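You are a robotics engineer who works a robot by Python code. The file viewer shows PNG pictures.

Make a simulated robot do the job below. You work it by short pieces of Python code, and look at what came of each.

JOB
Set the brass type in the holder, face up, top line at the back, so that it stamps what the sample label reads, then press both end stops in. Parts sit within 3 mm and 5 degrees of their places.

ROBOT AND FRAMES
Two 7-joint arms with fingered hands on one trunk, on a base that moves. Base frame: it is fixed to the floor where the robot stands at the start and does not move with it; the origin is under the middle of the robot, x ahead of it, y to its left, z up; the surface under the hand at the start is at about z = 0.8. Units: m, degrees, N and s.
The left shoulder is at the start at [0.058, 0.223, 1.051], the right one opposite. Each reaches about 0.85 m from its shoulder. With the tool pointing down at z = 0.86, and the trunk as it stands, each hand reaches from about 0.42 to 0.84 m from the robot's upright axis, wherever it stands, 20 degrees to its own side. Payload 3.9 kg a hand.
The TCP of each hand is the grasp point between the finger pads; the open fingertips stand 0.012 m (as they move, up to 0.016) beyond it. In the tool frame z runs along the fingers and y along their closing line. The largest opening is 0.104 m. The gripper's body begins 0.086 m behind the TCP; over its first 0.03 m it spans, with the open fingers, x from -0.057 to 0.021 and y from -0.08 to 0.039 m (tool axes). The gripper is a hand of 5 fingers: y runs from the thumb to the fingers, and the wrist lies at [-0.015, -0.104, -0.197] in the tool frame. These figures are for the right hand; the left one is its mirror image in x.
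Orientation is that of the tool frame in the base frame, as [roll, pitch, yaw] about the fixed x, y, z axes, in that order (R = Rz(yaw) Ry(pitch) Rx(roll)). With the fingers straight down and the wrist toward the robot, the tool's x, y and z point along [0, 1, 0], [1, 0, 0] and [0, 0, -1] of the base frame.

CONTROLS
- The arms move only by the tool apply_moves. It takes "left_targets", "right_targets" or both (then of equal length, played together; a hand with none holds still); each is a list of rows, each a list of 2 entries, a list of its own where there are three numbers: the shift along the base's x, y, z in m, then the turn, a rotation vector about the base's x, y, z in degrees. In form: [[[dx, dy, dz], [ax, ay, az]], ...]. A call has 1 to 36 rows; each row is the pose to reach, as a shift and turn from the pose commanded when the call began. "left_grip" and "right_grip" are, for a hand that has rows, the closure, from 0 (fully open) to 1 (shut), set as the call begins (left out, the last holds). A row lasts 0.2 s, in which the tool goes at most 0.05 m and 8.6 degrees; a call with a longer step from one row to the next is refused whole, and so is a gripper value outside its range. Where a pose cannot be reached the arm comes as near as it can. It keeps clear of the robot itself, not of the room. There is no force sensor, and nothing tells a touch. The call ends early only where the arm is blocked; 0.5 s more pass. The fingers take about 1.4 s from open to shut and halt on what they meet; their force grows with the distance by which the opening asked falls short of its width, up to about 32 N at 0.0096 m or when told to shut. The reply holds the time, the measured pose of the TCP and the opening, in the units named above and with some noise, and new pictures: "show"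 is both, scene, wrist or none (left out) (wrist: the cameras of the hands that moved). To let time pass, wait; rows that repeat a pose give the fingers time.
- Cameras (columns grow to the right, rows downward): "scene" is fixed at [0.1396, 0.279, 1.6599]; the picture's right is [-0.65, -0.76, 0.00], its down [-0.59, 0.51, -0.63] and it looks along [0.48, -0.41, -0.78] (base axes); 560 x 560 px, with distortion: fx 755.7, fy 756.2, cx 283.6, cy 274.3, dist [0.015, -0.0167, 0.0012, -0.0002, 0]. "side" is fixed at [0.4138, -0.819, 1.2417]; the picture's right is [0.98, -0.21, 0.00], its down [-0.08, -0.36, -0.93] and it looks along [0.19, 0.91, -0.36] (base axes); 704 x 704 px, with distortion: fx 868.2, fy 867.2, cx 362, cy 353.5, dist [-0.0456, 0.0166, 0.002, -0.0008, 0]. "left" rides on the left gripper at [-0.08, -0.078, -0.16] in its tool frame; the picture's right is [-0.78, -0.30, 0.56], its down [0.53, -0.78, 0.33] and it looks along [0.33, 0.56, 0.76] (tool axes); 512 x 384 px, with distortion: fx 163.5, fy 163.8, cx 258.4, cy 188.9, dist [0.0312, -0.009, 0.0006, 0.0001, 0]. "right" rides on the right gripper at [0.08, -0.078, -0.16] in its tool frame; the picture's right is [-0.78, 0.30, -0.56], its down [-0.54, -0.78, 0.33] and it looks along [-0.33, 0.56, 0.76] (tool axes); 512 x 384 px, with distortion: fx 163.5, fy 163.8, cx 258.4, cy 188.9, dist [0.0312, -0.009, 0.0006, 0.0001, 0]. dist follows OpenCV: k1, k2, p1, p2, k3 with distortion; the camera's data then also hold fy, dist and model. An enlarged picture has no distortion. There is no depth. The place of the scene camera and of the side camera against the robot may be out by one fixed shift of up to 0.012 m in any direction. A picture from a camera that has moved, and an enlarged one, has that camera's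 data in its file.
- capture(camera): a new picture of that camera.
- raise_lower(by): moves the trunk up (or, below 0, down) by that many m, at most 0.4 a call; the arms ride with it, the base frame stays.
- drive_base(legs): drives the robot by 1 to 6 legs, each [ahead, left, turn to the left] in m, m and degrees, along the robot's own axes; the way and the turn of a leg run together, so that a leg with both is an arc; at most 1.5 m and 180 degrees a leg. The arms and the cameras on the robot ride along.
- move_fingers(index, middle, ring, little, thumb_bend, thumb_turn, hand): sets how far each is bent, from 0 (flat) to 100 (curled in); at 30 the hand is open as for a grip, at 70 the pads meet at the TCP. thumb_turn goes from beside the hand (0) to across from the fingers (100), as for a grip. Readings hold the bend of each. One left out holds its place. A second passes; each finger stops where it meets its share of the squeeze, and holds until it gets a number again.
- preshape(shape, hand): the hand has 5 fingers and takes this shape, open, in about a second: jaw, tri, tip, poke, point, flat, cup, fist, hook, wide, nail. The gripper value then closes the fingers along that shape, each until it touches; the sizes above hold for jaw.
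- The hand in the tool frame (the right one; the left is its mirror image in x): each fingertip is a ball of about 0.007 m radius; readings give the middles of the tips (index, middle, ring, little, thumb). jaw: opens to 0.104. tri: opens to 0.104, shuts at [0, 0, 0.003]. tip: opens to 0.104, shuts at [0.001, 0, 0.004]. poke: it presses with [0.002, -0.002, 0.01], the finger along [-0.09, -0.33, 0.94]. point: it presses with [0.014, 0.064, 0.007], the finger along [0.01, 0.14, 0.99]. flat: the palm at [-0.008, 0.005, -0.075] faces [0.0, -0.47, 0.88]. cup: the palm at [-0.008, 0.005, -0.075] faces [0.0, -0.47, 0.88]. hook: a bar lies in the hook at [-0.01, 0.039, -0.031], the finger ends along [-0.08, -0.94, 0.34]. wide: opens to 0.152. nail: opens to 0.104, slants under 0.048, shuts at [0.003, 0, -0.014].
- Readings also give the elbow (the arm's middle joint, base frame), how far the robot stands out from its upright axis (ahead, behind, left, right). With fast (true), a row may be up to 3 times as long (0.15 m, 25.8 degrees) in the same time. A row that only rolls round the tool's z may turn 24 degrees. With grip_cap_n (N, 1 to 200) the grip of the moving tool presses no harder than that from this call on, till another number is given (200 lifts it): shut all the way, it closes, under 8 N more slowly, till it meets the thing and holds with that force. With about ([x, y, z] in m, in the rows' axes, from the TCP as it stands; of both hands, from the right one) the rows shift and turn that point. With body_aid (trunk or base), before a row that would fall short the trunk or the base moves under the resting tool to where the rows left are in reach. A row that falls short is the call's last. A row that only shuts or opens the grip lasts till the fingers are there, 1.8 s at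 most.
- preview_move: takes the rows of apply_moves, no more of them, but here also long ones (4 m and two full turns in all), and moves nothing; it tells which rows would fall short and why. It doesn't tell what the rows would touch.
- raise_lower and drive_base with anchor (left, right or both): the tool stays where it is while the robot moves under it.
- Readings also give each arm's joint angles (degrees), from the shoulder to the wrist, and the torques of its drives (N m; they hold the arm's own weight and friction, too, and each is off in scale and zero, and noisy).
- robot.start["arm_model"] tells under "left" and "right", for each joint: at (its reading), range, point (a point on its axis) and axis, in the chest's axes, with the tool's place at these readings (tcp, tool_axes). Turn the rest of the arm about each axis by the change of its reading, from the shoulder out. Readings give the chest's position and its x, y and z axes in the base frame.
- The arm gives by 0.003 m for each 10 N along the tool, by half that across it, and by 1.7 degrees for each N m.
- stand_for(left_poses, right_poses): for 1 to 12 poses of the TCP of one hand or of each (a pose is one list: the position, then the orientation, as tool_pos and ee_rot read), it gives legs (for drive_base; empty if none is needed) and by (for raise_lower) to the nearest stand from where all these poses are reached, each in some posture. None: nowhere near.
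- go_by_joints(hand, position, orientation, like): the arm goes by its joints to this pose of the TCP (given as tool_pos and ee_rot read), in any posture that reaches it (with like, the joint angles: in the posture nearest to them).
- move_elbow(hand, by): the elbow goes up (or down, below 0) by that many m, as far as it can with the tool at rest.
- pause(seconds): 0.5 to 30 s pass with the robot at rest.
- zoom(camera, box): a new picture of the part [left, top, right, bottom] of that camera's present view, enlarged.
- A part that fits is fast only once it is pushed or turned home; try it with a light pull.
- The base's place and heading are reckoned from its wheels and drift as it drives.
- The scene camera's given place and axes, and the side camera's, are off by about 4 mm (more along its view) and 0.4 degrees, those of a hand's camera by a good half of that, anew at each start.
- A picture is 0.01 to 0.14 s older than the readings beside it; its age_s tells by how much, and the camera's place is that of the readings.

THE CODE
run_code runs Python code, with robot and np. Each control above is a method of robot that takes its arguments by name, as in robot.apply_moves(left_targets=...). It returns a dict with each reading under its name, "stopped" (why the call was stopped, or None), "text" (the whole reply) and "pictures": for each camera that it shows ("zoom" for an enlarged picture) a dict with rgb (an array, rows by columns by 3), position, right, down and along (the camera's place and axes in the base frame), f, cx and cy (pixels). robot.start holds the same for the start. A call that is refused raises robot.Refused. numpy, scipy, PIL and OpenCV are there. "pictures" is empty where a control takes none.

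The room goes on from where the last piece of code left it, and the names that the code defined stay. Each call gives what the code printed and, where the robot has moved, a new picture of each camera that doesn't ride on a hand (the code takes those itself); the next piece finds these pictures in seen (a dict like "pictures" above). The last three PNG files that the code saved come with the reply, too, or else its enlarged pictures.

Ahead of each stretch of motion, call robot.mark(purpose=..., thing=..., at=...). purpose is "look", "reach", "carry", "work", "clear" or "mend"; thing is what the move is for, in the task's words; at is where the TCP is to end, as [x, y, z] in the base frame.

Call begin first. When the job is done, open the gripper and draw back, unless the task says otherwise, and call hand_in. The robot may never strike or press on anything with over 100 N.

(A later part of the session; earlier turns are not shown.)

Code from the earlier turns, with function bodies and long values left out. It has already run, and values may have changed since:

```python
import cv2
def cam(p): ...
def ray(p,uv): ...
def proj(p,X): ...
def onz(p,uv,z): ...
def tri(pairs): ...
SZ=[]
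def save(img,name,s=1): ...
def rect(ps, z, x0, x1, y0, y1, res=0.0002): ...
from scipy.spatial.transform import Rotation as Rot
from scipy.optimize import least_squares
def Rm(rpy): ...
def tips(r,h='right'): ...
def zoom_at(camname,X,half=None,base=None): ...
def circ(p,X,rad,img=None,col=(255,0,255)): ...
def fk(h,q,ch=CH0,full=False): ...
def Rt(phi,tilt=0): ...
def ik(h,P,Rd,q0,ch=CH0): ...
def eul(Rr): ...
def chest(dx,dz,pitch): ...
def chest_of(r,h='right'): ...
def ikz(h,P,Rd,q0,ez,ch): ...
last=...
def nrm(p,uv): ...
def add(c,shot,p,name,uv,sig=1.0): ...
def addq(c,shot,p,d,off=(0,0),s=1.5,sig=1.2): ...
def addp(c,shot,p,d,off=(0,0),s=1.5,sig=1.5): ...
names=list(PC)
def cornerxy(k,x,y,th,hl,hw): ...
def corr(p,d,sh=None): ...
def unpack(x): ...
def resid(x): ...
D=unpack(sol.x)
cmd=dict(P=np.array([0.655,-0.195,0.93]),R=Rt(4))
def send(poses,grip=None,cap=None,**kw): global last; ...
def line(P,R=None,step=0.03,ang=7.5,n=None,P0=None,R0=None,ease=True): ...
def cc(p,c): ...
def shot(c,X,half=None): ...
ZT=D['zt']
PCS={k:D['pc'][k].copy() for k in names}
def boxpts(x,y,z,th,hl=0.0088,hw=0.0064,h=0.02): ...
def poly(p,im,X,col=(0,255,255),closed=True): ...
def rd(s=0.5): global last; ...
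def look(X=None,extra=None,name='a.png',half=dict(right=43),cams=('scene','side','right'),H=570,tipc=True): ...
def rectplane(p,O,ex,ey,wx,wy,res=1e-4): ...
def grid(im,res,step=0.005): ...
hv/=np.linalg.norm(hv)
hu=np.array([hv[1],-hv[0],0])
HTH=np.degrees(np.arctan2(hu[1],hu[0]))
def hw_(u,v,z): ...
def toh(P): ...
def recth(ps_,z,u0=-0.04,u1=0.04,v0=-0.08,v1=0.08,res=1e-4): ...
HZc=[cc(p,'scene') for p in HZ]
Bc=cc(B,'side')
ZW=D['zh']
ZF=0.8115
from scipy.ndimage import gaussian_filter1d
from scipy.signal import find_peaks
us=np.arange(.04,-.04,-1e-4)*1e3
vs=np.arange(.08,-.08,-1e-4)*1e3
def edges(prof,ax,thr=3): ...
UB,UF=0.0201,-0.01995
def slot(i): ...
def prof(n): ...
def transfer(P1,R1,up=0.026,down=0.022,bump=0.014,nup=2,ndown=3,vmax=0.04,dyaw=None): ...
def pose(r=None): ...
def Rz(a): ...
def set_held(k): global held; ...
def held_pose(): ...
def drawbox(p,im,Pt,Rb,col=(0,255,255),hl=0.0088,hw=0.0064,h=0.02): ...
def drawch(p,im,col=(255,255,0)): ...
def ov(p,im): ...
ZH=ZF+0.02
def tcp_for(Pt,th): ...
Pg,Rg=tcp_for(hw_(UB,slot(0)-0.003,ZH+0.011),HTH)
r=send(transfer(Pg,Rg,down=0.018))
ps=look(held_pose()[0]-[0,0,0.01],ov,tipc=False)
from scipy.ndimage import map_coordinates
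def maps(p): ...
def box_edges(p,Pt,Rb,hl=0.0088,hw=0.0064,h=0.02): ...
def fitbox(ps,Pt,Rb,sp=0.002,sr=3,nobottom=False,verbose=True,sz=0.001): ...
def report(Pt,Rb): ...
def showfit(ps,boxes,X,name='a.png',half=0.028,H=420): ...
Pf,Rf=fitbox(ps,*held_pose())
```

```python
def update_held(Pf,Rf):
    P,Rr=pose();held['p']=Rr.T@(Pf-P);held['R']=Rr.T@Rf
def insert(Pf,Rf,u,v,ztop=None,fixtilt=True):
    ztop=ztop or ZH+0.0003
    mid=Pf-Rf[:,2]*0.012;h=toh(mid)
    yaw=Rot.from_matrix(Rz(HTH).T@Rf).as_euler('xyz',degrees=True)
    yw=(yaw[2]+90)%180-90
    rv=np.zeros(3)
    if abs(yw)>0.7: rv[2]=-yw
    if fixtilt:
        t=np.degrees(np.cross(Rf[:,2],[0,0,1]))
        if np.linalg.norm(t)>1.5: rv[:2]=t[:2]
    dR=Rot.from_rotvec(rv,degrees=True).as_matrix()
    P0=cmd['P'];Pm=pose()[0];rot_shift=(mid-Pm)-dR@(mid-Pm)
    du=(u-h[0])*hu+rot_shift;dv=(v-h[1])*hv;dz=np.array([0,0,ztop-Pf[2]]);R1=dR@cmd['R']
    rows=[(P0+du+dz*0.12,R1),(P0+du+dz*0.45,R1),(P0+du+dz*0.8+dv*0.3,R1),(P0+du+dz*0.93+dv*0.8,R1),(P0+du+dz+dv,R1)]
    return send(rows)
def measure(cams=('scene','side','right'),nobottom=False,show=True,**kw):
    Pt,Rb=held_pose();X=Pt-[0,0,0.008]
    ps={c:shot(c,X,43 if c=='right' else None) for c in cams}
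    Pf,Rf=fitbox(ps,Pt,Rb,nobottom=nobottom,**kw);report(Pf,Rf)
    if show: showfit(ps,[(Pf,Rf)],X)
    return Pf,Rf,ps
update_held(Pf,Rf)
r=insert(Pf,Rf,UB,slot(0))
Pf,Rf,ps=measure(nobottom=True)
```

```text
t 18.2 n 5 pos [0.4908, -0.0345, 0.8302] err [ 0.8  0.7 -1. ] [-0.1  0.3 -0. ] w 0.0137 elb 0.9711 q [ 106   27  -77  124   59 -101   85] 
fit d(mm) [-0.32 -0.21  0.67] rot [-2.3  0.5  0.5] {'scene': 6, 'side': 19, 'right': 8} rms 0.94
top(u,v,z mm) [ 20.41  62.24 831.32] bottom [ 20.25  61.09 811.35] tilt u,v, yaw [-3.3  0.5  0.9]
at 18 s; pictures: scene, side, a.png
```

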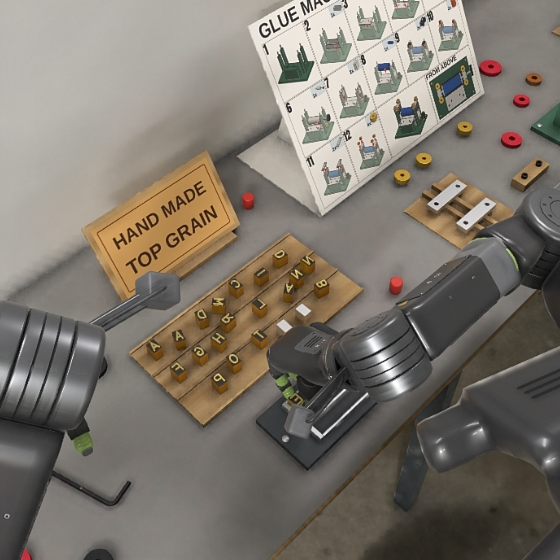

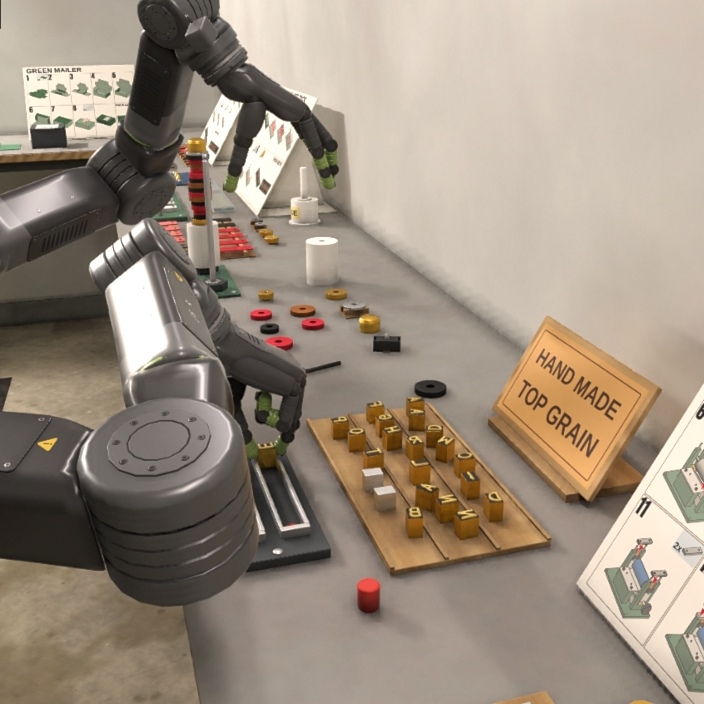

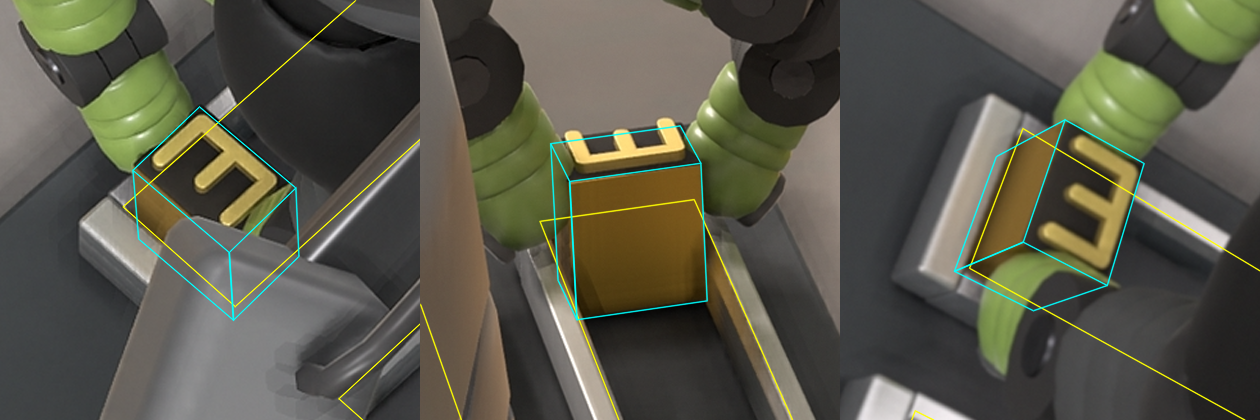

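```python
GO=0.77
def rectdist(pt,x,y,th,hl=0.009,hw=0.0065):
    q=Rz(th)[:2,:2].T@(np.array(pt)-[x,y]);d=np.abs(q)-[hl,hw];return np.linalg.norm(np.maximum(d,0))+min(d.max(),0)
def clearance(k,phi,gone,op=0.024):
    x,y,_=PCS[k];d=Rz(phi)[:2,0];best=[]
    for sgn,nm in((-1,'thumb'),(1,'index')):
        m=(9,None)
        for o in PCS:
            if o==k or o in gone: continue
            for rr_,rad in((op/2+0.007,0.008),(op/2+0.011,0.008)):
                c=rectdist(np.array([x,y])+sgn*d*rr_,*PCS[o])-rad
                if c<m[0]: m=(c,o)
        best.append((nm,round(m[0]*1e3,1),m[1]))
    return best
order=['E','D1','A2','M','S1','D2','N1','A3','H','N2','I','A1','R','G','S2','P','O','T']
for i,k in enumerate(order):
    ph=PCS[k][2] if k!='M' else PCS[k][2]+180
    print(k,round(ph),clearance(k,ph,order[:i]))
robot.mark(purpose='clear',thing='brass type E',at=list(cmd['P']))
r=send([(cmd['P'],cmd['R'])],grip=GO);print(r['right_fingertips'][0],r['right_fingertips'][4])
Pf,Rf,ps=measure(nobottom=True)
PLACED={'E':(Pf,Rf)}
```

```text
E 4 [('thumb', np.float64(1.1), 'N2'), ('index', np.float64(18.2), 'D2')]
D1 -13 [('thumb', np.float64(5.4), 'H'), ('index', np.float64(13.0), 'M')]
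A2 -16 [('thumb', np.float64(0.9), 'G'), ('index', np.float64(25.4), 'A1')]
M 46 [('thumb', np.float64(8.2), 'R'), ('index', np.float64(29.4), 'R')]
S1 2 [('thumb', np.float64(24.5), 'S2'), ('index', np.float64(8.8), 'L')]
D2 88 [('thumb', np.float64(15.6), 'N2'), ('index', np.float64(2.5), 'I')]
N1 5 [('thumb', np.float64(-0.6), 'B'), ('index', np.float64(14.8), 'N2')]
A3 130 [('thumb', np.float64(22.0), 'N2'), ('index', np.float64(8.5), 'S2')]
H 9 [('thumb', np.float64(-1.3), 'O'), ('index', np.float64(13.9), 'R')]
N2 8 [('thumb', np.float64(9.5), 'B'), ('index', np.float64(44.5), 'I')]
I 93 [('thumb', np.float64(43.5), 'C'), ('index', np.float64(1.6), 'C')]
A1 5 [('thumb', np.float64(8.1), 'F'), ('index', np.float64(50.1), 'F')]
R 97 [('thumb', np.float64(10.6), 'L'), ('index', np.float64(23.6), 'G')]
G 5 [('thumb', np.float64(9.7), 'P'), ('index', np.float64(23.3), 'F')]
S2 5 [('thumb', np.float64(39.5), 'B'), ('index', np.float64(25.7), 'L')]
P 1 [('thumb', np.float64(25.8), 'O'), ('index', np.float64(18.8), 'O')]
O -4 [('thumb', np.float64(39.4), 'T'), ('index', np.float64(31.6), 'T')]
T 7 [('thumb', np.float64(46.5), 'L'), ('index', np.float64(22.1), 'L')]
t 19.8 n 1 pos [0.4909, -0.0343, 0.8304] err [ 0.9  0.9 -0.8] [-0.1  0.2 -0. ] w 0.0218 elb 0.9733 q [ 106   27  -77  124   59 -101   85] 
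[-0.0005, 0.0189, 0.0035] [-0.0001, -0.0202, 0.0028]
fit d(mm) [-0.59 -0.59 -0.5 ] rot [-2.1 -0.7 -0.4] {'scene': 18, 'side': 32, 'right': 30} rms 1.06
top(u,v,z mm) [ 20.22  62.07 830.35] bottom [ 20.51  60.97 810.38] tilt u,v, yaw [-3.2 -0.8  0. ]
at 20 s; pictures: scene, side, a.png
```

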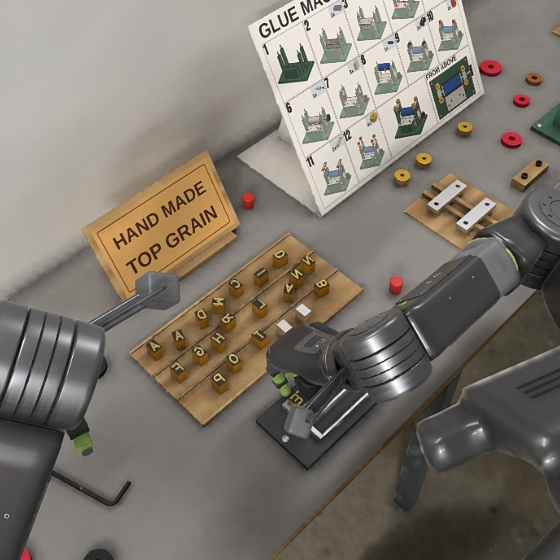

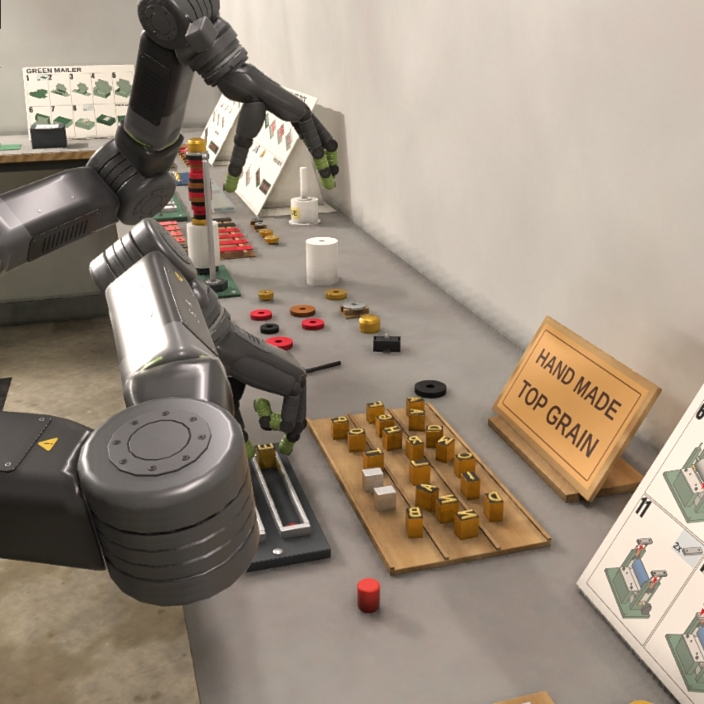

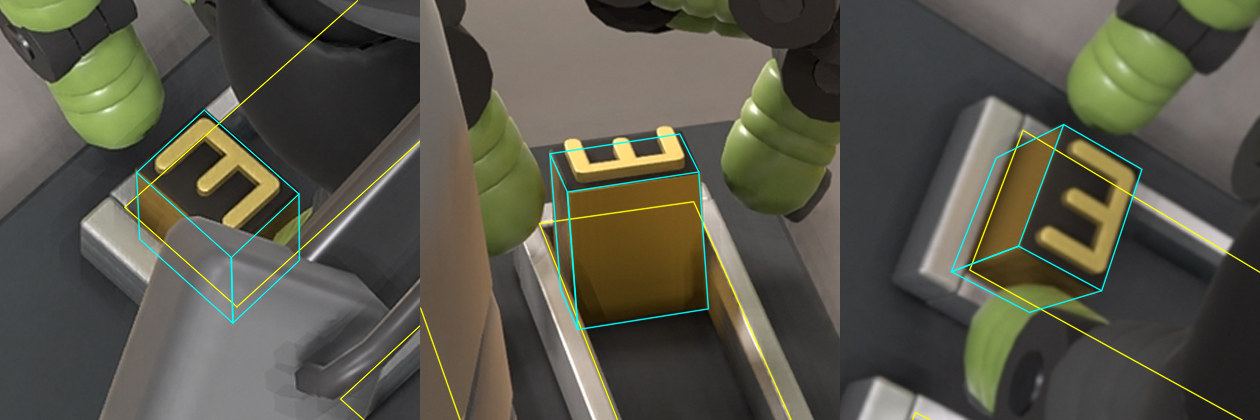

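```python
ZH=0.8306
def check_piece(k,show=False):
    x,y,th=PCS[k];Pt=np.array([x,y,ZT]);ps={c:shot(c,Pt-[0,0,0.008]) for c in('scene','side')}
    Pf,Rf=fitbox(ps,Pt,Rz(th),sz=0.0003,sr=2)
    if show: showfit(ps,[(Pt,Rz(th))],Pt,name='c.png',H=350)
    return Pf,Rf
def goto_pick(k,phi=None,delta=0.0012,dz=0.0,tight=False,dyaw=None,grip=None,lat=0.0):
    x,y,th=PCS[k];phi=th if phi is None else phi
    P=np.array([x,y,ZT+dz])+Rz(phi)[:,0]*delta+Rz(phi)[:,1]*lat
    robot.mark(purpose='reach',thing='brass type '+(k[0] if k[0]!='S' else 'space'),at=[float(v) for v in P])
    if tight:
        send(transfer(P+[0,0,0.015],Rt(phi),up=0.018,down=0.008,ndown=2,bump=0.012,dyaw=dyaw),grip=grip)
        e=pose()[0]-cmd['P'];e[2]=0
        send(line(P-0.7*e,n=4))
    else:
        send(transfer(P,Rt(phi),up=0.018,down=0.022,ndown=3,bump=0.012,dyaw=dyaw),grip=grip)
def grasp(k):
    r=send([(cmd['P'],cmd['R'])],grip=1.0,cap=8);set_held(k)
    print('tips',r['right_fingertips'][0],r['right_fingertips'][4],'held',np.round(held['p']*1e3,1))
    assert 0.0115<r['right_width']<0.019
    held['p'][1]=0.5*held['p'][1]+0.5*(-0.0017)
def carry(u,v,dv=-0.004,dyaw=None):
    k=held['k']
    Pg,Rg=tcp_for(hw_(u,v+dv,ZH+0.0115),HTH)
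    robot.mark(purpose='carry',thing='brass type '+(k[0] if k[0]!='S' else 'space'),at=[float(a) for a in tcp_for(hw_(u,v,ZH),HTH)[0]])
    send(transfer(Pg,Rg,down=0.016,dyaw=dyaw))
check_piece('D1')
goto_pick('D1');grasp('D1');carry(UB,slot(1))
Pf,Rf,ps=measure()
```

```text
fit d(mm) [-0.28  0.27  0.03] rot [ 0.4  0.7 -0.1] {'scene': 69, 'side': 31} rms 0.83
t 23.3 n 12 pos [0.6718, -0.021, 0.8259] err [ 0.1  0.7 -0.8] [0.1 0.1 0.1] w 0.0217 elb 0.977 q [107  13 -80  80  52 -92  76] 
t 24.6 n 1 pos [0.6717, -0.021, 0.8257] err [ 0.   0.7 -1. ] [0.  0.1 0.1] w 0.0136 elb 0.977 q [107  13 -80  80  52 -92  76] 
tips [0.0014, 0.0134, 0.0042] [-0.0004, -0.0157, 0.0028] held [-0.7 -1.1 -1. ]
t 28.2 n 12 pos [0.4912, -0.0501, 0.8419] err [-0.   0.1  0.8] [ 0.2  0.1 -0.2] w 0.0124 elb 0.9748 q [ 107   30  -75  125   61 -100   84] 
fit d(mm) [ 0.8   1.32 -1.07] rot [-1.3  1.2 -4. ] {'scene': 17, 'side': 43, 'right': 27} rms 1.25
top(u,v,z mm) [ 20.99  46.58 841.84] bottom [ 20.51  46.25 821.85] tilt u,v, yaw [-1.   1.3 -4.1]
at 28 s; pictures: scene, side, a.png
```

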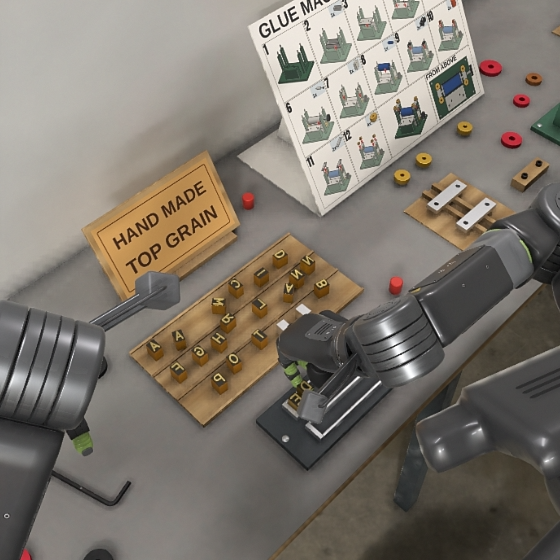

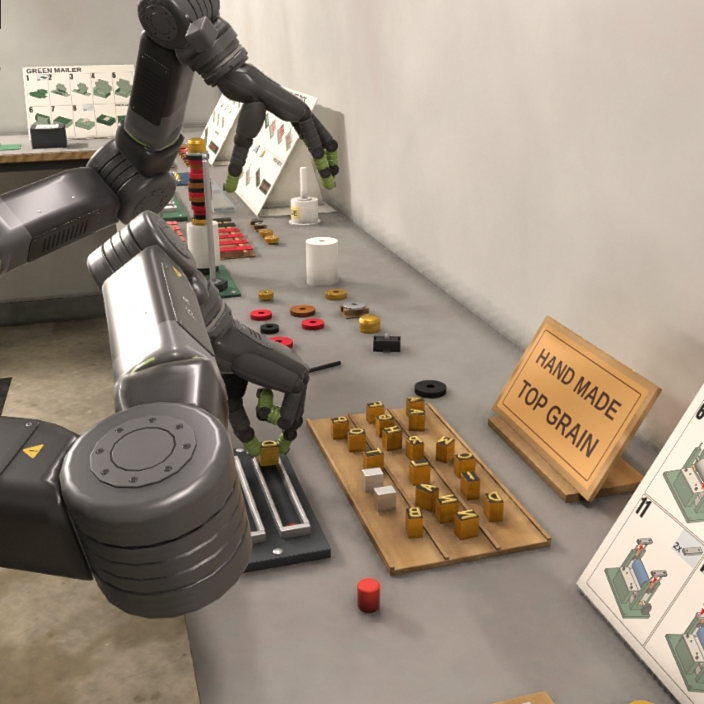

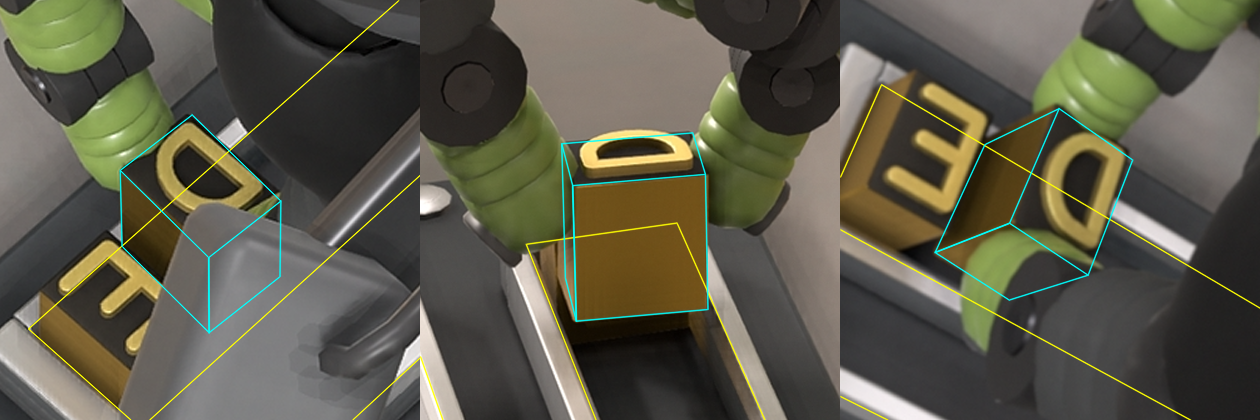

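```python
def topviews(ps,Pf,name='b.png',half=0.02,res=1e-4,cams=('scene','right','side')):
    h=toh(Pf);ims=[]
    for c in cams:
        im=recth([ps[c]],h[2],h[0]-half,h[0]+half,h[1]-half,h[1]+half,res)
        n=im.shape[0];a=int(0.0088/res);b=int(0.0064/res)
        cv2.rectangle(im,(n//2-b,n//2-a),(n//2+b,n//2+a),(0,255,255),1);ims.append(im)
    save(np.hstack(ims),name)
topviews(ps,Pf,half=0.016,res=6e-5)
for c in ps: report(*fitbox({c:ps[c]},Pf,Rf,sz=0.0003))
```

```text
fit d(mm) [ 0.11 -0.27  0.  ] rot [-0.1  0.8  2.5] {'scene': 17} rms 0.59
top(u,v,z mm) [ 21.07  46.29 841.85] bottom [ 20.32  45.92 821.87] tilt u,v, yaw [-1.1  2.1 -1.7]
fit d(mm) [-0.14 -0.11  0.04] rot [ 0.2  0.  -0.5] {'side': 38} rms 0.49
top(u,v,z mm) [ 20.83  46.48 841.89] bottom [ 20.34  46.21 821.9 ] tilt u,v, yaw [-0.9  1.3 -4.6]
fit d(mm) [0.51 0.27 0.05] rot [-1.2  0.3  4.5] {'right': 28} rms 0.7
top(u,v,z mm) [ 21.52  46.8  841.89] bottom [ 20.94  46.03 821.91] tilt u,v, yaw [-2.2  1.7  0.3]
at 28 s; pictures: b.png
```

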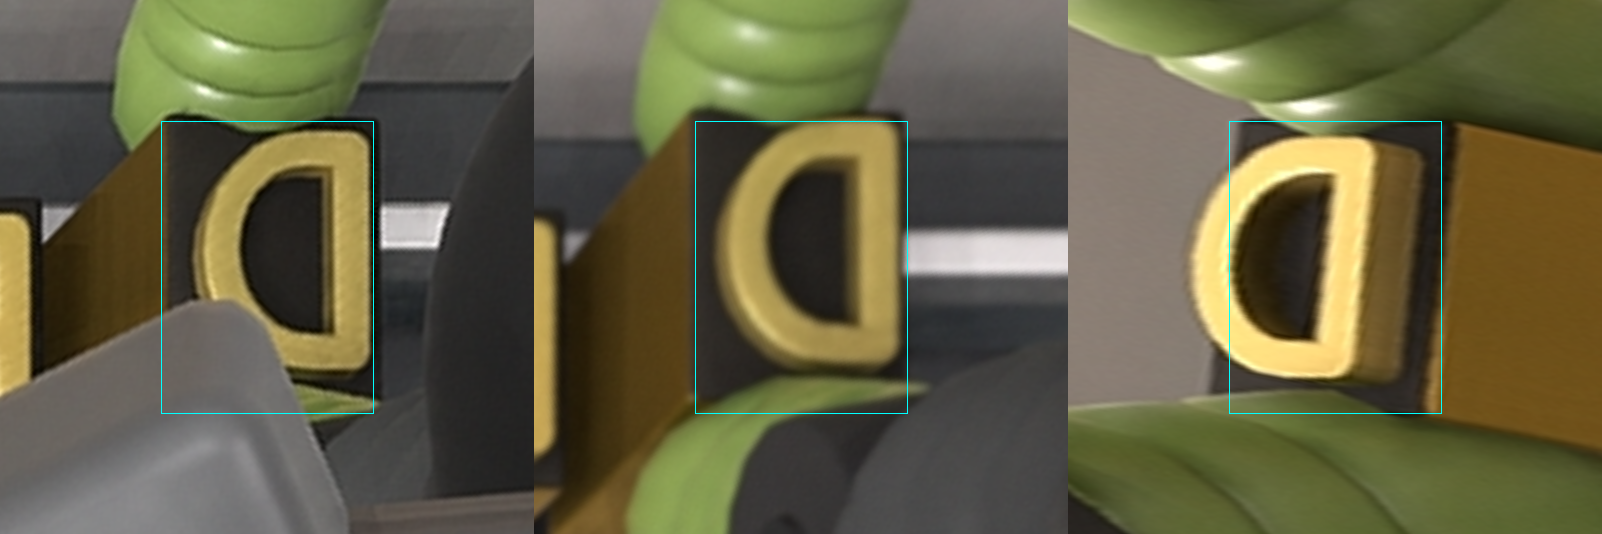

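```python
def fitbox(ps,Pt,Rb,sp=0.002,sr=2.5,syaw=1.5,nobottom=False,verbose=True,sz=0.001,P0R0=None):
    cs=list(ps);x=np.zeros(6+2*len(cs));used={}
    def cur(x): return Pt+x[:3],Rot.from_rotvec(x[3:6]).as_matrix()@Rb
    for rng in(12,8,5,4):
        P_,R_=cur(x);M=[]
        for ci,(c,p) in enumerate(ps.items()):
            br,green,gly,f,sat=maps(p);cnt=0
            for a,b,fc in box_edges(p,P_,R_):
                ua,ub,uf=proj(p,P_+np.array([a,b,fc])@R_.T);t=(ub-ua)/np.linalg.norm(ub-ua);n=np.array([t[1],-t[0]])
                if n@(uf-ua)>0: n=-n
                if n@(ua-uf)<9: continue
                for s in np.linspace(0.08,0.92,12):
                    X=a+(b-a)*s
                    if nobottom and X[2]<-(0.010 if c=='side' else 0.007) and not(c=='side' and a[2]<-0.01 and b[2]<-0.01 and 0.25<s<0.75): continue
                    u0=proj(p,P_+R_@X)[0]+x[6+2*ci:8+2*ci];o=np.arange(-rng-3,rng+3.1,0.5);uv=u0+o[:,None]*n
                    g=lambda m:map_coordinates(m,[uv[:,1],uv[:,0]],order=1,mode='nearest')
                    pr=g(br);dg=-gaussian_filter1d(pr,1.5,order=1)*2;dg[:6]=0;dg[-6:]=0
                    i=int(np.argmax(dg*np.exp(-0.5*(o/rng)**2)))
                    if dg[i]<6 or i<6: continue
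                    if g(green)[max(0,i-4):i+8].max()>0.3 or g(gly)[max(0,i-7):i-1].mean()>0.5: continue
                    if pr[i+5]>0.45*pr[i-5]: continue
                    M.append((p,X,u0+o[i]*n,n,ci,0.8 if X[2]>-1e-5 else 1.3));cnt+=1
            used[c]=cnt
        if len(M)<8: print('fit: too few edges',used);return Pt,Rb
        def res(x):
            P_,R_=cur(x)
            e=np.array([(proj(p,P_+R_@X)[0]+x[6+2*ci:8+2*ci]-u)@n/w for p,X,u,n,ci,w in M])
            e=np.sign(e)*np.sqrt(np.log1p((e/1.5)**2))*1.5
            return np.r_[e*0.6,x[:3]/[sp,sp,sz],np.degrees(x[3:6])/[sr,sr,syaw],x[6:]/1.2]
        s=least_squares(res,x,x_scale=[1e-3]*3+[0.02]*3+[1]*(2*len(cs)));x=s.x
    P_,R_=cur(x)
    if verbose: print('fit d',np.round(x[:3]*1e3,2),'rot',np.round(np.degrees(x[3:6]),1),used,'px',np.round(x[6:],1),'rms',round(float(np.sqrt(np.mean(s.fun[:len(M)]**2))),2))
    return P_,R_
Pf,Rf=fitbox(ps,*held_pose());report(Pf,Rf)
update_held(Pf,Rf)
r=insert(Pf,Rf,UB,slot(1),ztop=ZH+0.001)
Pf,Rf,ps=measure(nobottom=True);topviews(ps,Pf,cams=('scene','right'))
```

```text
fit d [ 0.94  1.34 -1.  ] rot [-1.2  2.3 -1.1] {'scene': 18, 'side': 38, 'right': 28} px [ 1.  -0.7 -0.5  0.4 -0.8 -1.4] rms 0.39
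top(u,v,z mm) [ 21.13  46.59 841.91] bottom [ 20.28  46.31 821.93] tilt u,v, yaw [-0.8  2.4 -1.2]
t 29.5 n 5 pos [0.4905, -0.0486, 0.8316] err [ 0.5 -1.   0.8] [-0.1 -0.1 -0.1] w 0.0122 elb 0.9675 q [105  31 -76 128  56 -98  84] 
fit d [-0.53  0.57 -0.01] rot [ 0.5 -0.9  0.6] {'scene': 13, 'side': 23, 'right': 12} px [ 1.3 -1.2  0.1 -0.1 -1.6 -0.6] rms 0.25
top(u,v,z mm) [ 20.06  48.74 831.59] bottom [ 20.46  48.77 811.59] tilt u,v, yaw [ 0.1 -1.1  0.7]
at 29 s; pictures: scene, side, a.png, b.png
```

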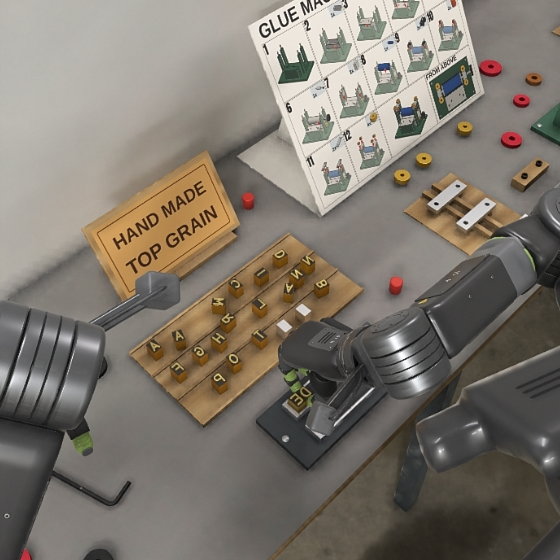

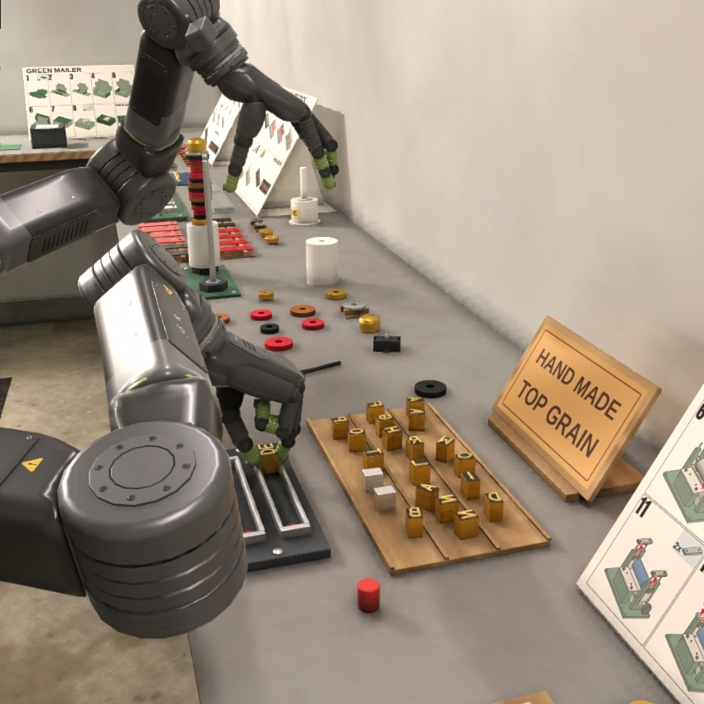

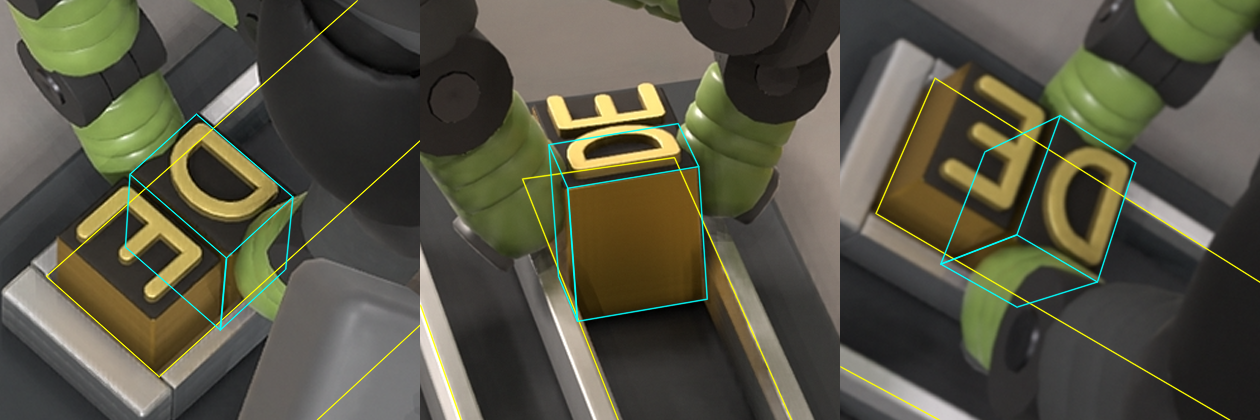

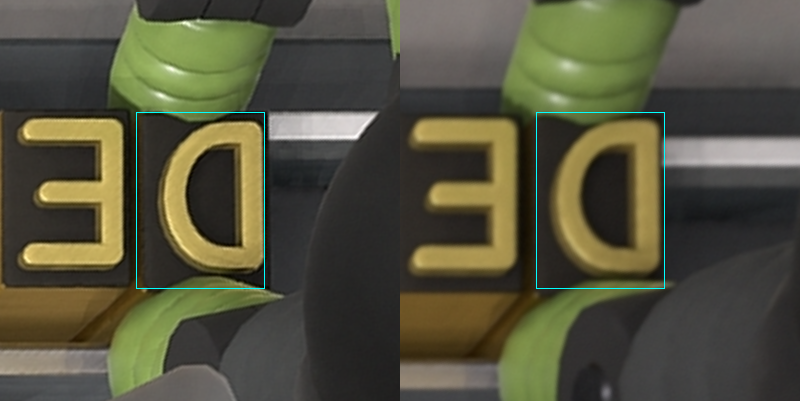

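```python
def slot(i): return 0.0622-0.01308*i
GO=0.78
def release(g=None):
    k=held['k'];robot.mark(purpose='clear',thing='brass type '+(k[0] if k[0]!='S' else 'space'),at=[float(v) for v in cmd['P']])
    r=send([(cmd['P'],cmd['R'])],grip=g or GO);f=r['right_fingertips'];print('open tips',f[0][1],f[4][1])
def place(u,i,cams=('scene','side','right'),bias=0.0003):
    Pf,Rf,ps=measure(cams,show=False)
    P0,R0=held_pose()
    if np.linalg.norm(Pf-P0)>0.003 or np.degrees(Rot.from_matrix(Rf@R0.T).magnitude())>6:
        showfit(ps,[(Pf,Rf)],Pf);raise RuntimeError('check the fit')
    update_held(Pf,Rf)
    insert(Pf,Rf,u,slot(i)+bias,ztop=ZH+0.0009)
    Pf,Rf,ps=measure(cams,nobottom=True,show=False);final_view(ps,Pf,Rf)
    return Pf,Rf,ps
def final_view(ps,Pf,Rf):
    showfit(ps,[(Pf,Rf)],Pf-[0,0,0.005],name='a.png',H=380)
release()
check_piece('A2')
goto_pick('A2',delta=0.002,dz=0.0006,tight=True)
ps=look(np.r_[PCS['A2'][:2],ZT],lambda p,im:drawbox(p,im,np.r_[PCS['G'][:2],ZT],Rz(PCS['G'][2])),name='b.png',H=380,tipc=False)
grasp('A2');carry(UB,slot(2))
Pf,Rf,ps=place(UB,2);print('target',slot(2))
```

```text
t 31.0 n 1 pos [0.4903, -0.0485, 0.8318] err [ 0.3 -0.9  1. ] [ 0.1 -0.   0. ] w 0.0204 elb 0.9675 q [106  31 -76 128  57 -98  84] 
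open tips 0.0179 -0.0188
fit d [-0.06  0.18 -0.08] rot [-1.1  0.8 -0.4] {'scene': 36, 'side': 40} px [-0.3  0.  -0.1  0.3] rms 0.38
t 34.2 n 11 pos [0.6637, 0.02, 0.8429] err [-0.9 -0.9  0.6] [-0.1 -0.3  0.2] w 0.0204 elb 0.9904 q [110   6 -80  74  52 -95  80] 
t 35.3 n 4 pos [0.6648, 0.0216, 0.8289] err [-0.4  0.1  1.6] [-0.1 -0.3  0.2] w 0.0204 elb 0.9798 q [108   6 -80  75  51 -94  80] 
t 36.7 n 1 pos [0.6647, 0.0217, 0.8288] err [-0.5  0.2  1.5] [-0.1 -0.3  0.2] w 0.0116 elb 0.9798 q [108   6 -80  75  51 -94  80] 
tips [0.0009, 0.0109, 0.004] [-0.0001, -0.0157, 0.0027] held [-0.8 -1.9  2.1]
t 40.2 n 13 pos [0.4917, -0.062, 0.8445] err [-1.1  1.2  0.3] [-0.1 -0.   0. ] w 0.0116 elb 0.9746 q [ 107   32  -74  126   61 -100   81] 
fit d [ 0.01 -1.34  1.81] rot [-0.1  0.2  0.3] {'scene': 20, 'side': 39, 'right': 30} px [-0.7  1.5 -0.8  0.   2.3 -0.6] rms 0.33
top(u,v,z mm) [ 19.05  32.03 844.23] bottom [ 18.88  31.95 824.23] tilt u,v, yaw [-0.2  0.5  0.3]
t 41.5 n 5 pos [0.4933, -0.0585, 0.8319] err [-0.2  0.3  0.4] [-0.1 -0.   0. ] w 0.0116 elb 0.968 q [105  32 -75 126  59 -99  82] 
fit d [-0.19  2.69 -0.78] rot [-1.3 -0.  -0.7] {'scene': 1, 'side': 24, 'right': 11} px [-0.   0.   0.   0.1 -0.2 -0.1] rms 0.34
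top(u,v,z mm) [ 20.98  38.08 830.85] bottom [ 20.77  37.54 810.86] tilt u,v, yaw [-1.5  0.6 -0.4]
target 0.03604
at 42 s; pictures: scene, side, b.png, a.png
```

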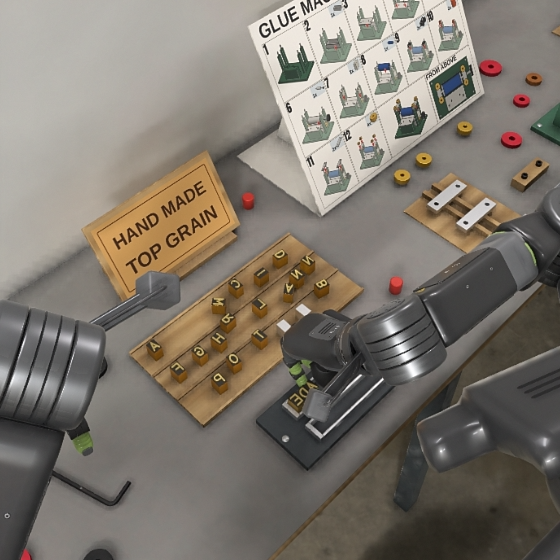

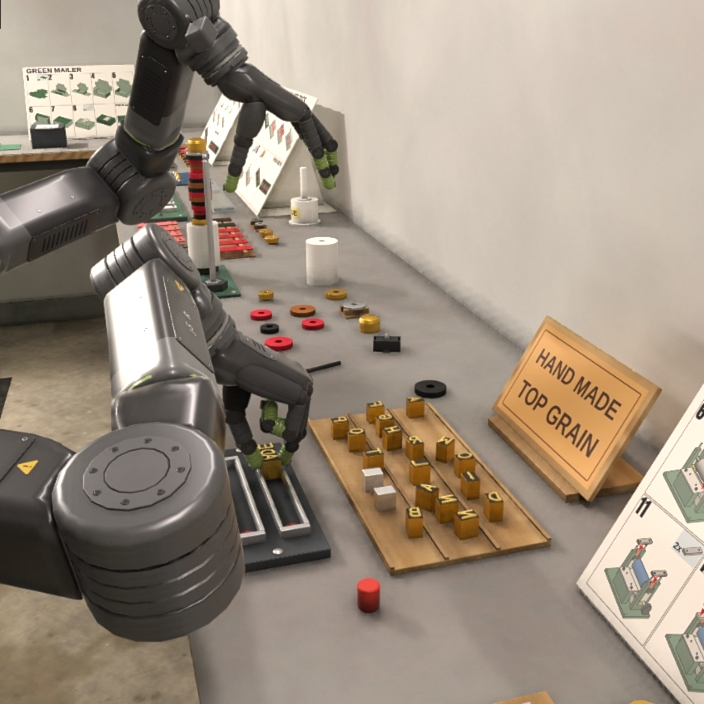

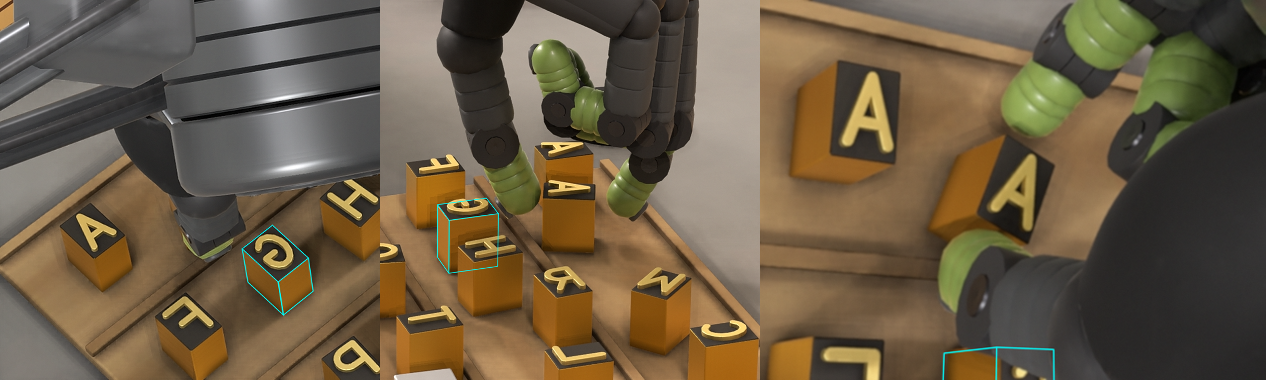

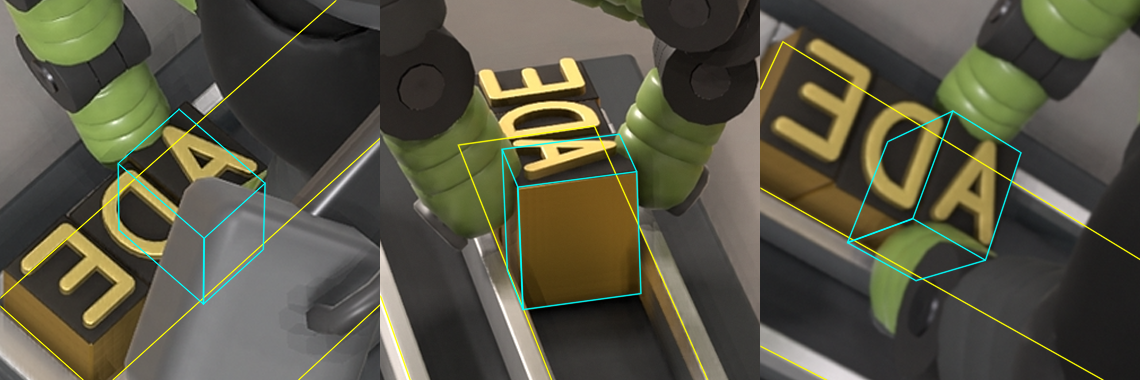

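```python
GH=0.0014
SZc=[cc(p,'scene') for p in SZ]
def yel(im):
    f=im.astype(np.float32);R_,G_,B_=f[...,0],f[...,1],f[...,2]
    return (np.clip((G_/(R_+1)-0.70)/0.08,0,1)*np.clip((R_-G_-0)/8,0,1)*np.clip((G_-B_-35)/25,0,1)*np.clip((R_-125)/35,0,1)).astype(np.float32)
def patch(ps_,Pc,th,a,b,res=1e-4):
    us=np.arange(a,-a-res/2,-res);vs=np.arange(b,-b-res/2,-res);U,V=np.meshgrid(us,vs,indexing='ij');Rr=Rz(th)
    P=Pc+U.reshape(-1,1)*Rr[:,0]+V.reshape(-1,1)*Rr[:,1]
    out=np.zeros(U.shape+(3,),np.uint8);Wt=np.zeros(U.shape,np.float32)
    for p in ps_:
        uv=proj(p,P).reshape(U.shape+(2,)).astype(np.float32);h,w=p['rgb'].shape[:2]
        m=np.minimum(np.minimum(uv[...,0],w-1-uv[...,0]),np.minimum(uv[...,1],h-1-uv[...,1]))
        im=cv2.remap(p['rgb'],uv[...,0],uv[...,1],cv2.INTER_CUBIC);sel=m>Wt;out[sel]=im[sel];Wt[sel]=m[sel]
    return out
TP={k:yel(patch(SZc,np.r_[D['pc'][k][:2],ZT+GH],D['pc'][k][2],0.0086,0.0058)) for k in names if k[0]!='S'}
def match(k,ps_,Pt,th,rng=0.004):
    best=(-1,)
    for d in np.arange(-7,7.1,1.0):
        im=yel(patch(ps_,Pt+[0,0,GH],th+d,0.0086+rng,0.0058+rng))
        m=cv2.matchTemplate(cv2.GaussianBlur(im,(0,0),1.5),cv2.GaussianBlur(TP[k],(0,0),1.5),cv2.TM_CCOEFF_NORMED)
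        _,s,_,loc=cv2.minMaxLoc(m)
        if s>best[0]: best=(s,d,Pt+Rz(th+d)[:,0]*(rng-loc[1]*1e-4)+Rz(th+d)[:,1]*(rng-loc[0]*1e-4))
    return best
ROW={UB:['E','D1','A2'],UF:[]}
def row_report(ps,u,zheld=None,cams=('scene','right'),nlast=3):
    for i,k in list(enumerate(ROW[u]))[-nlast:]:
        if k[0]=='S': continue
        z=zheld if(zheld and i==len(ROW[u])-1) else ZH
        o=[]
        for c in cams:
            s,d,P=match(k,ps[c] if isinstance(ps[c],list) else [ps[c]],hw_(u,slot(i),z),HTH);h=toh(P)
            o.append('%s %.2f du %+.1f dv %+.1f yaw %+d'%(c,s,(h[0]-u)*1e3,(h[1]-slot(i))*1e3,d))
        print(k,' | '.join(o))
def row_view(ps,u,i,name='a.png',cams=('scene','right')):
    ims=[]
    for c in cams:
        vc=slot(i)+0.008;im=patch([ps[c]],hw_(u,vc,ZH+0.0004),HTH,0.018,0.026)
        for j in range(max(0,i-3),i+2):
            xx=int(round((0.026+vc-slot(j)-0.00654)/1e-4));cv2.line(im,(xx,60),(xx,90),(0,255,255),1);cv2.line(im,(xx,270),(xx,300),(0,255,255),1)
        ims.append(im)
    p=ps['side'];uv=proj(p,hw_(u,slot(i),ZH-0.008))[0].astype(int)
    im=cv2.getRectSubPix(p['rgb'],(361,361),(float(uv[0]),float(uv[1])));ims.append(im)
    save(np.hstack(ims),name)
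row_report(ps,UB,held_pose()[0][2]);row_view(ps,UB,2);report(*held_pose())
save(np.hstack([TP[k]*255 for k in TP]),'b.png',0.6)
```

```text
E scene 0.99 du +0.3 dv +0.1 yaw +0 | right 0.99 du -0.1 dv +1.8 yaw +0
D1 scene 0.81 du +0.1 dv -0.0 yaw -1 | right 0.99 du -0.5 dv +1.7 yaw +1
A2 scene 0.87 du +0.8 dv +0.0 yaw +1 | right 0.96 du +0.3 dv +1.8 yaw +1
top(u,v,z mm) [ 20.94  35.38 831.63] bottom [ 20.77  35.3  811.63] tilt u,v, yaw [-0.2  0.5  0.3]
at 42 s; pictures: a.png, b.png
```

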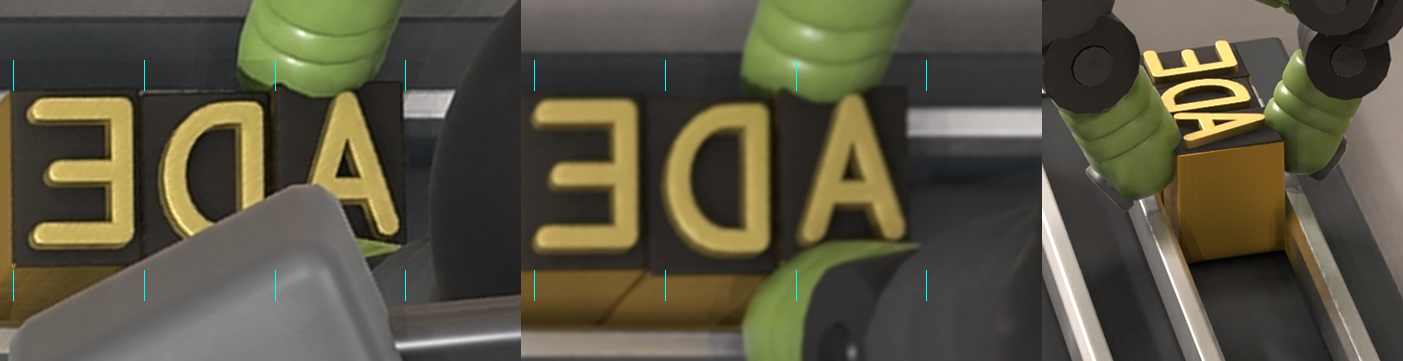

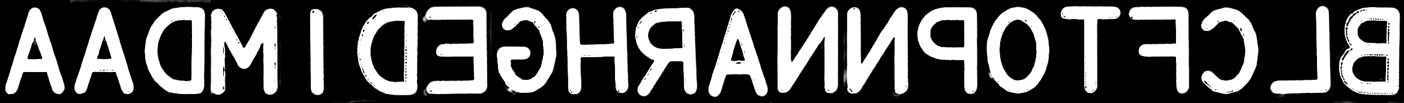

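```python
def pv(seq):
    rows=[[[float(v) for v in (np.array(P)-cmd['P'])],[float(v) for v in Rot.from_matrix(Rt(ph)@cmd['R'].T).as_rotvec(degrees=True)]] for P,ph in seq]
    t=robot.preview_move(right_targets=rows)['text'];print(t.split('\n')[0]);return t
M_=np.r_[PCS['M'][:2],ZT];Hm=hw_(UB,slot(3),ZH)
seq=[(cmd['P']+[0,0,0.02],5),(M_+[0,0,0.03],46),(M_,46),(M_+[0,0,0.03],46)]+[(M_+(Hm-M_)*t+[0,0,0.035],46+139*t) for t in np.linspace(0.125,1,8)]+[(Hm,185),(Hm,189)]
t=pv(seq);print(t)
CH=chest_of(last);q=np.array(last['right_joint angles'])
for P,ph in seq:
    q,e=ik('right',P,Rt(ph),q,CH);print(round(ph),np.round(q),round(e,1),fk('right',q,CH,True)[2][3])
```

```text
right hand would fall short: row 14 (row 14: joint 3, 7 at its end (1 is at the shoulder); short by 0.003 m and 41.0 degrees; another posture of the arm reaches the last pose; with body_aid the robot looks for a place from which the rows are in reach)
right hand would fall short: row 14 (row 14: joint 3, 7 at its end (1 is at the shoulder); short by 0.003 m and 41.0 degrees; another posture of the arm reaches the last pose; with body_aid the robot looks for a place from which the rows are in reach)
right fingertips at the last pose, as now bent (base frame): [[0.48, -0.076, 0.827], [0.494, -0.065, 0.889], [0.493, -0.048, 0.896], [0.491, -0.036, 0.901], [0.508, -0.071, 0.828]]
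5 [ 107.   31.  -73.  124.   63. -101.   81.] 0.0 [ 0.3926 -0.376   0.9724]
46 [105.  25. -69.  75.  81. -72.   3.] 0.0 [ 0.4084 -0.3417  0.9588]
46 [102.  25. -70.  77.  79. -69.   3.] 0.0 [ 0.4062 -0.3457  0.9431]
46 [105.  25. -69.  75.  81. -72.   3.] 0.0 [ 0.4084 -0.3417  0.9588]
63 [103.  25. -65.  74.  90. -76. -17.] 0.0 [ 0.4069 -0.3451  0.9521]
81 [102.  24. -62.  71.  98. -83. -34.] 0.0 [ 0.4083 -0.3409  0.9465]
98 [101.  22. -60.  68. 104. -91. -50.] 0.0 [ 0.4119 -0.331   0.9447]
116 [ 102.   20.  -60.   65.  109. -100.  -64.] 0.0 [ 0.4162 -0.3178  0.9454]
133 [ 102.   17.  -60.   64.  112. -109.  -76.] 0.0 [ 0.4202 -0.304   0.9474]
150 [ 105.   16.  -66.   64.  117. -115.  -89.] 0.0 [ 0.4223 -0.2967  0.9598]
168 [ 113.   17.  -81.   67.  128. -115. -104.] 0.0 [ 0.4199 -0.2974  1.0001]
185 [ 121.   16.  -94.   73.  134. -115. -120.] 0.0 [ 0.4144 -0.2915  1.0383]
185 [ 118.   16.  -95.   74.  132. -112. -121.] 0.0 [ 0.4173 -0.2948  1.0212]
189 [ 118.   15.  -95.   74.  131. -113. -124.] 0.0 [ 0.4183 -0.2898  1.0215]
at 42 s; pictures: scene, side
```

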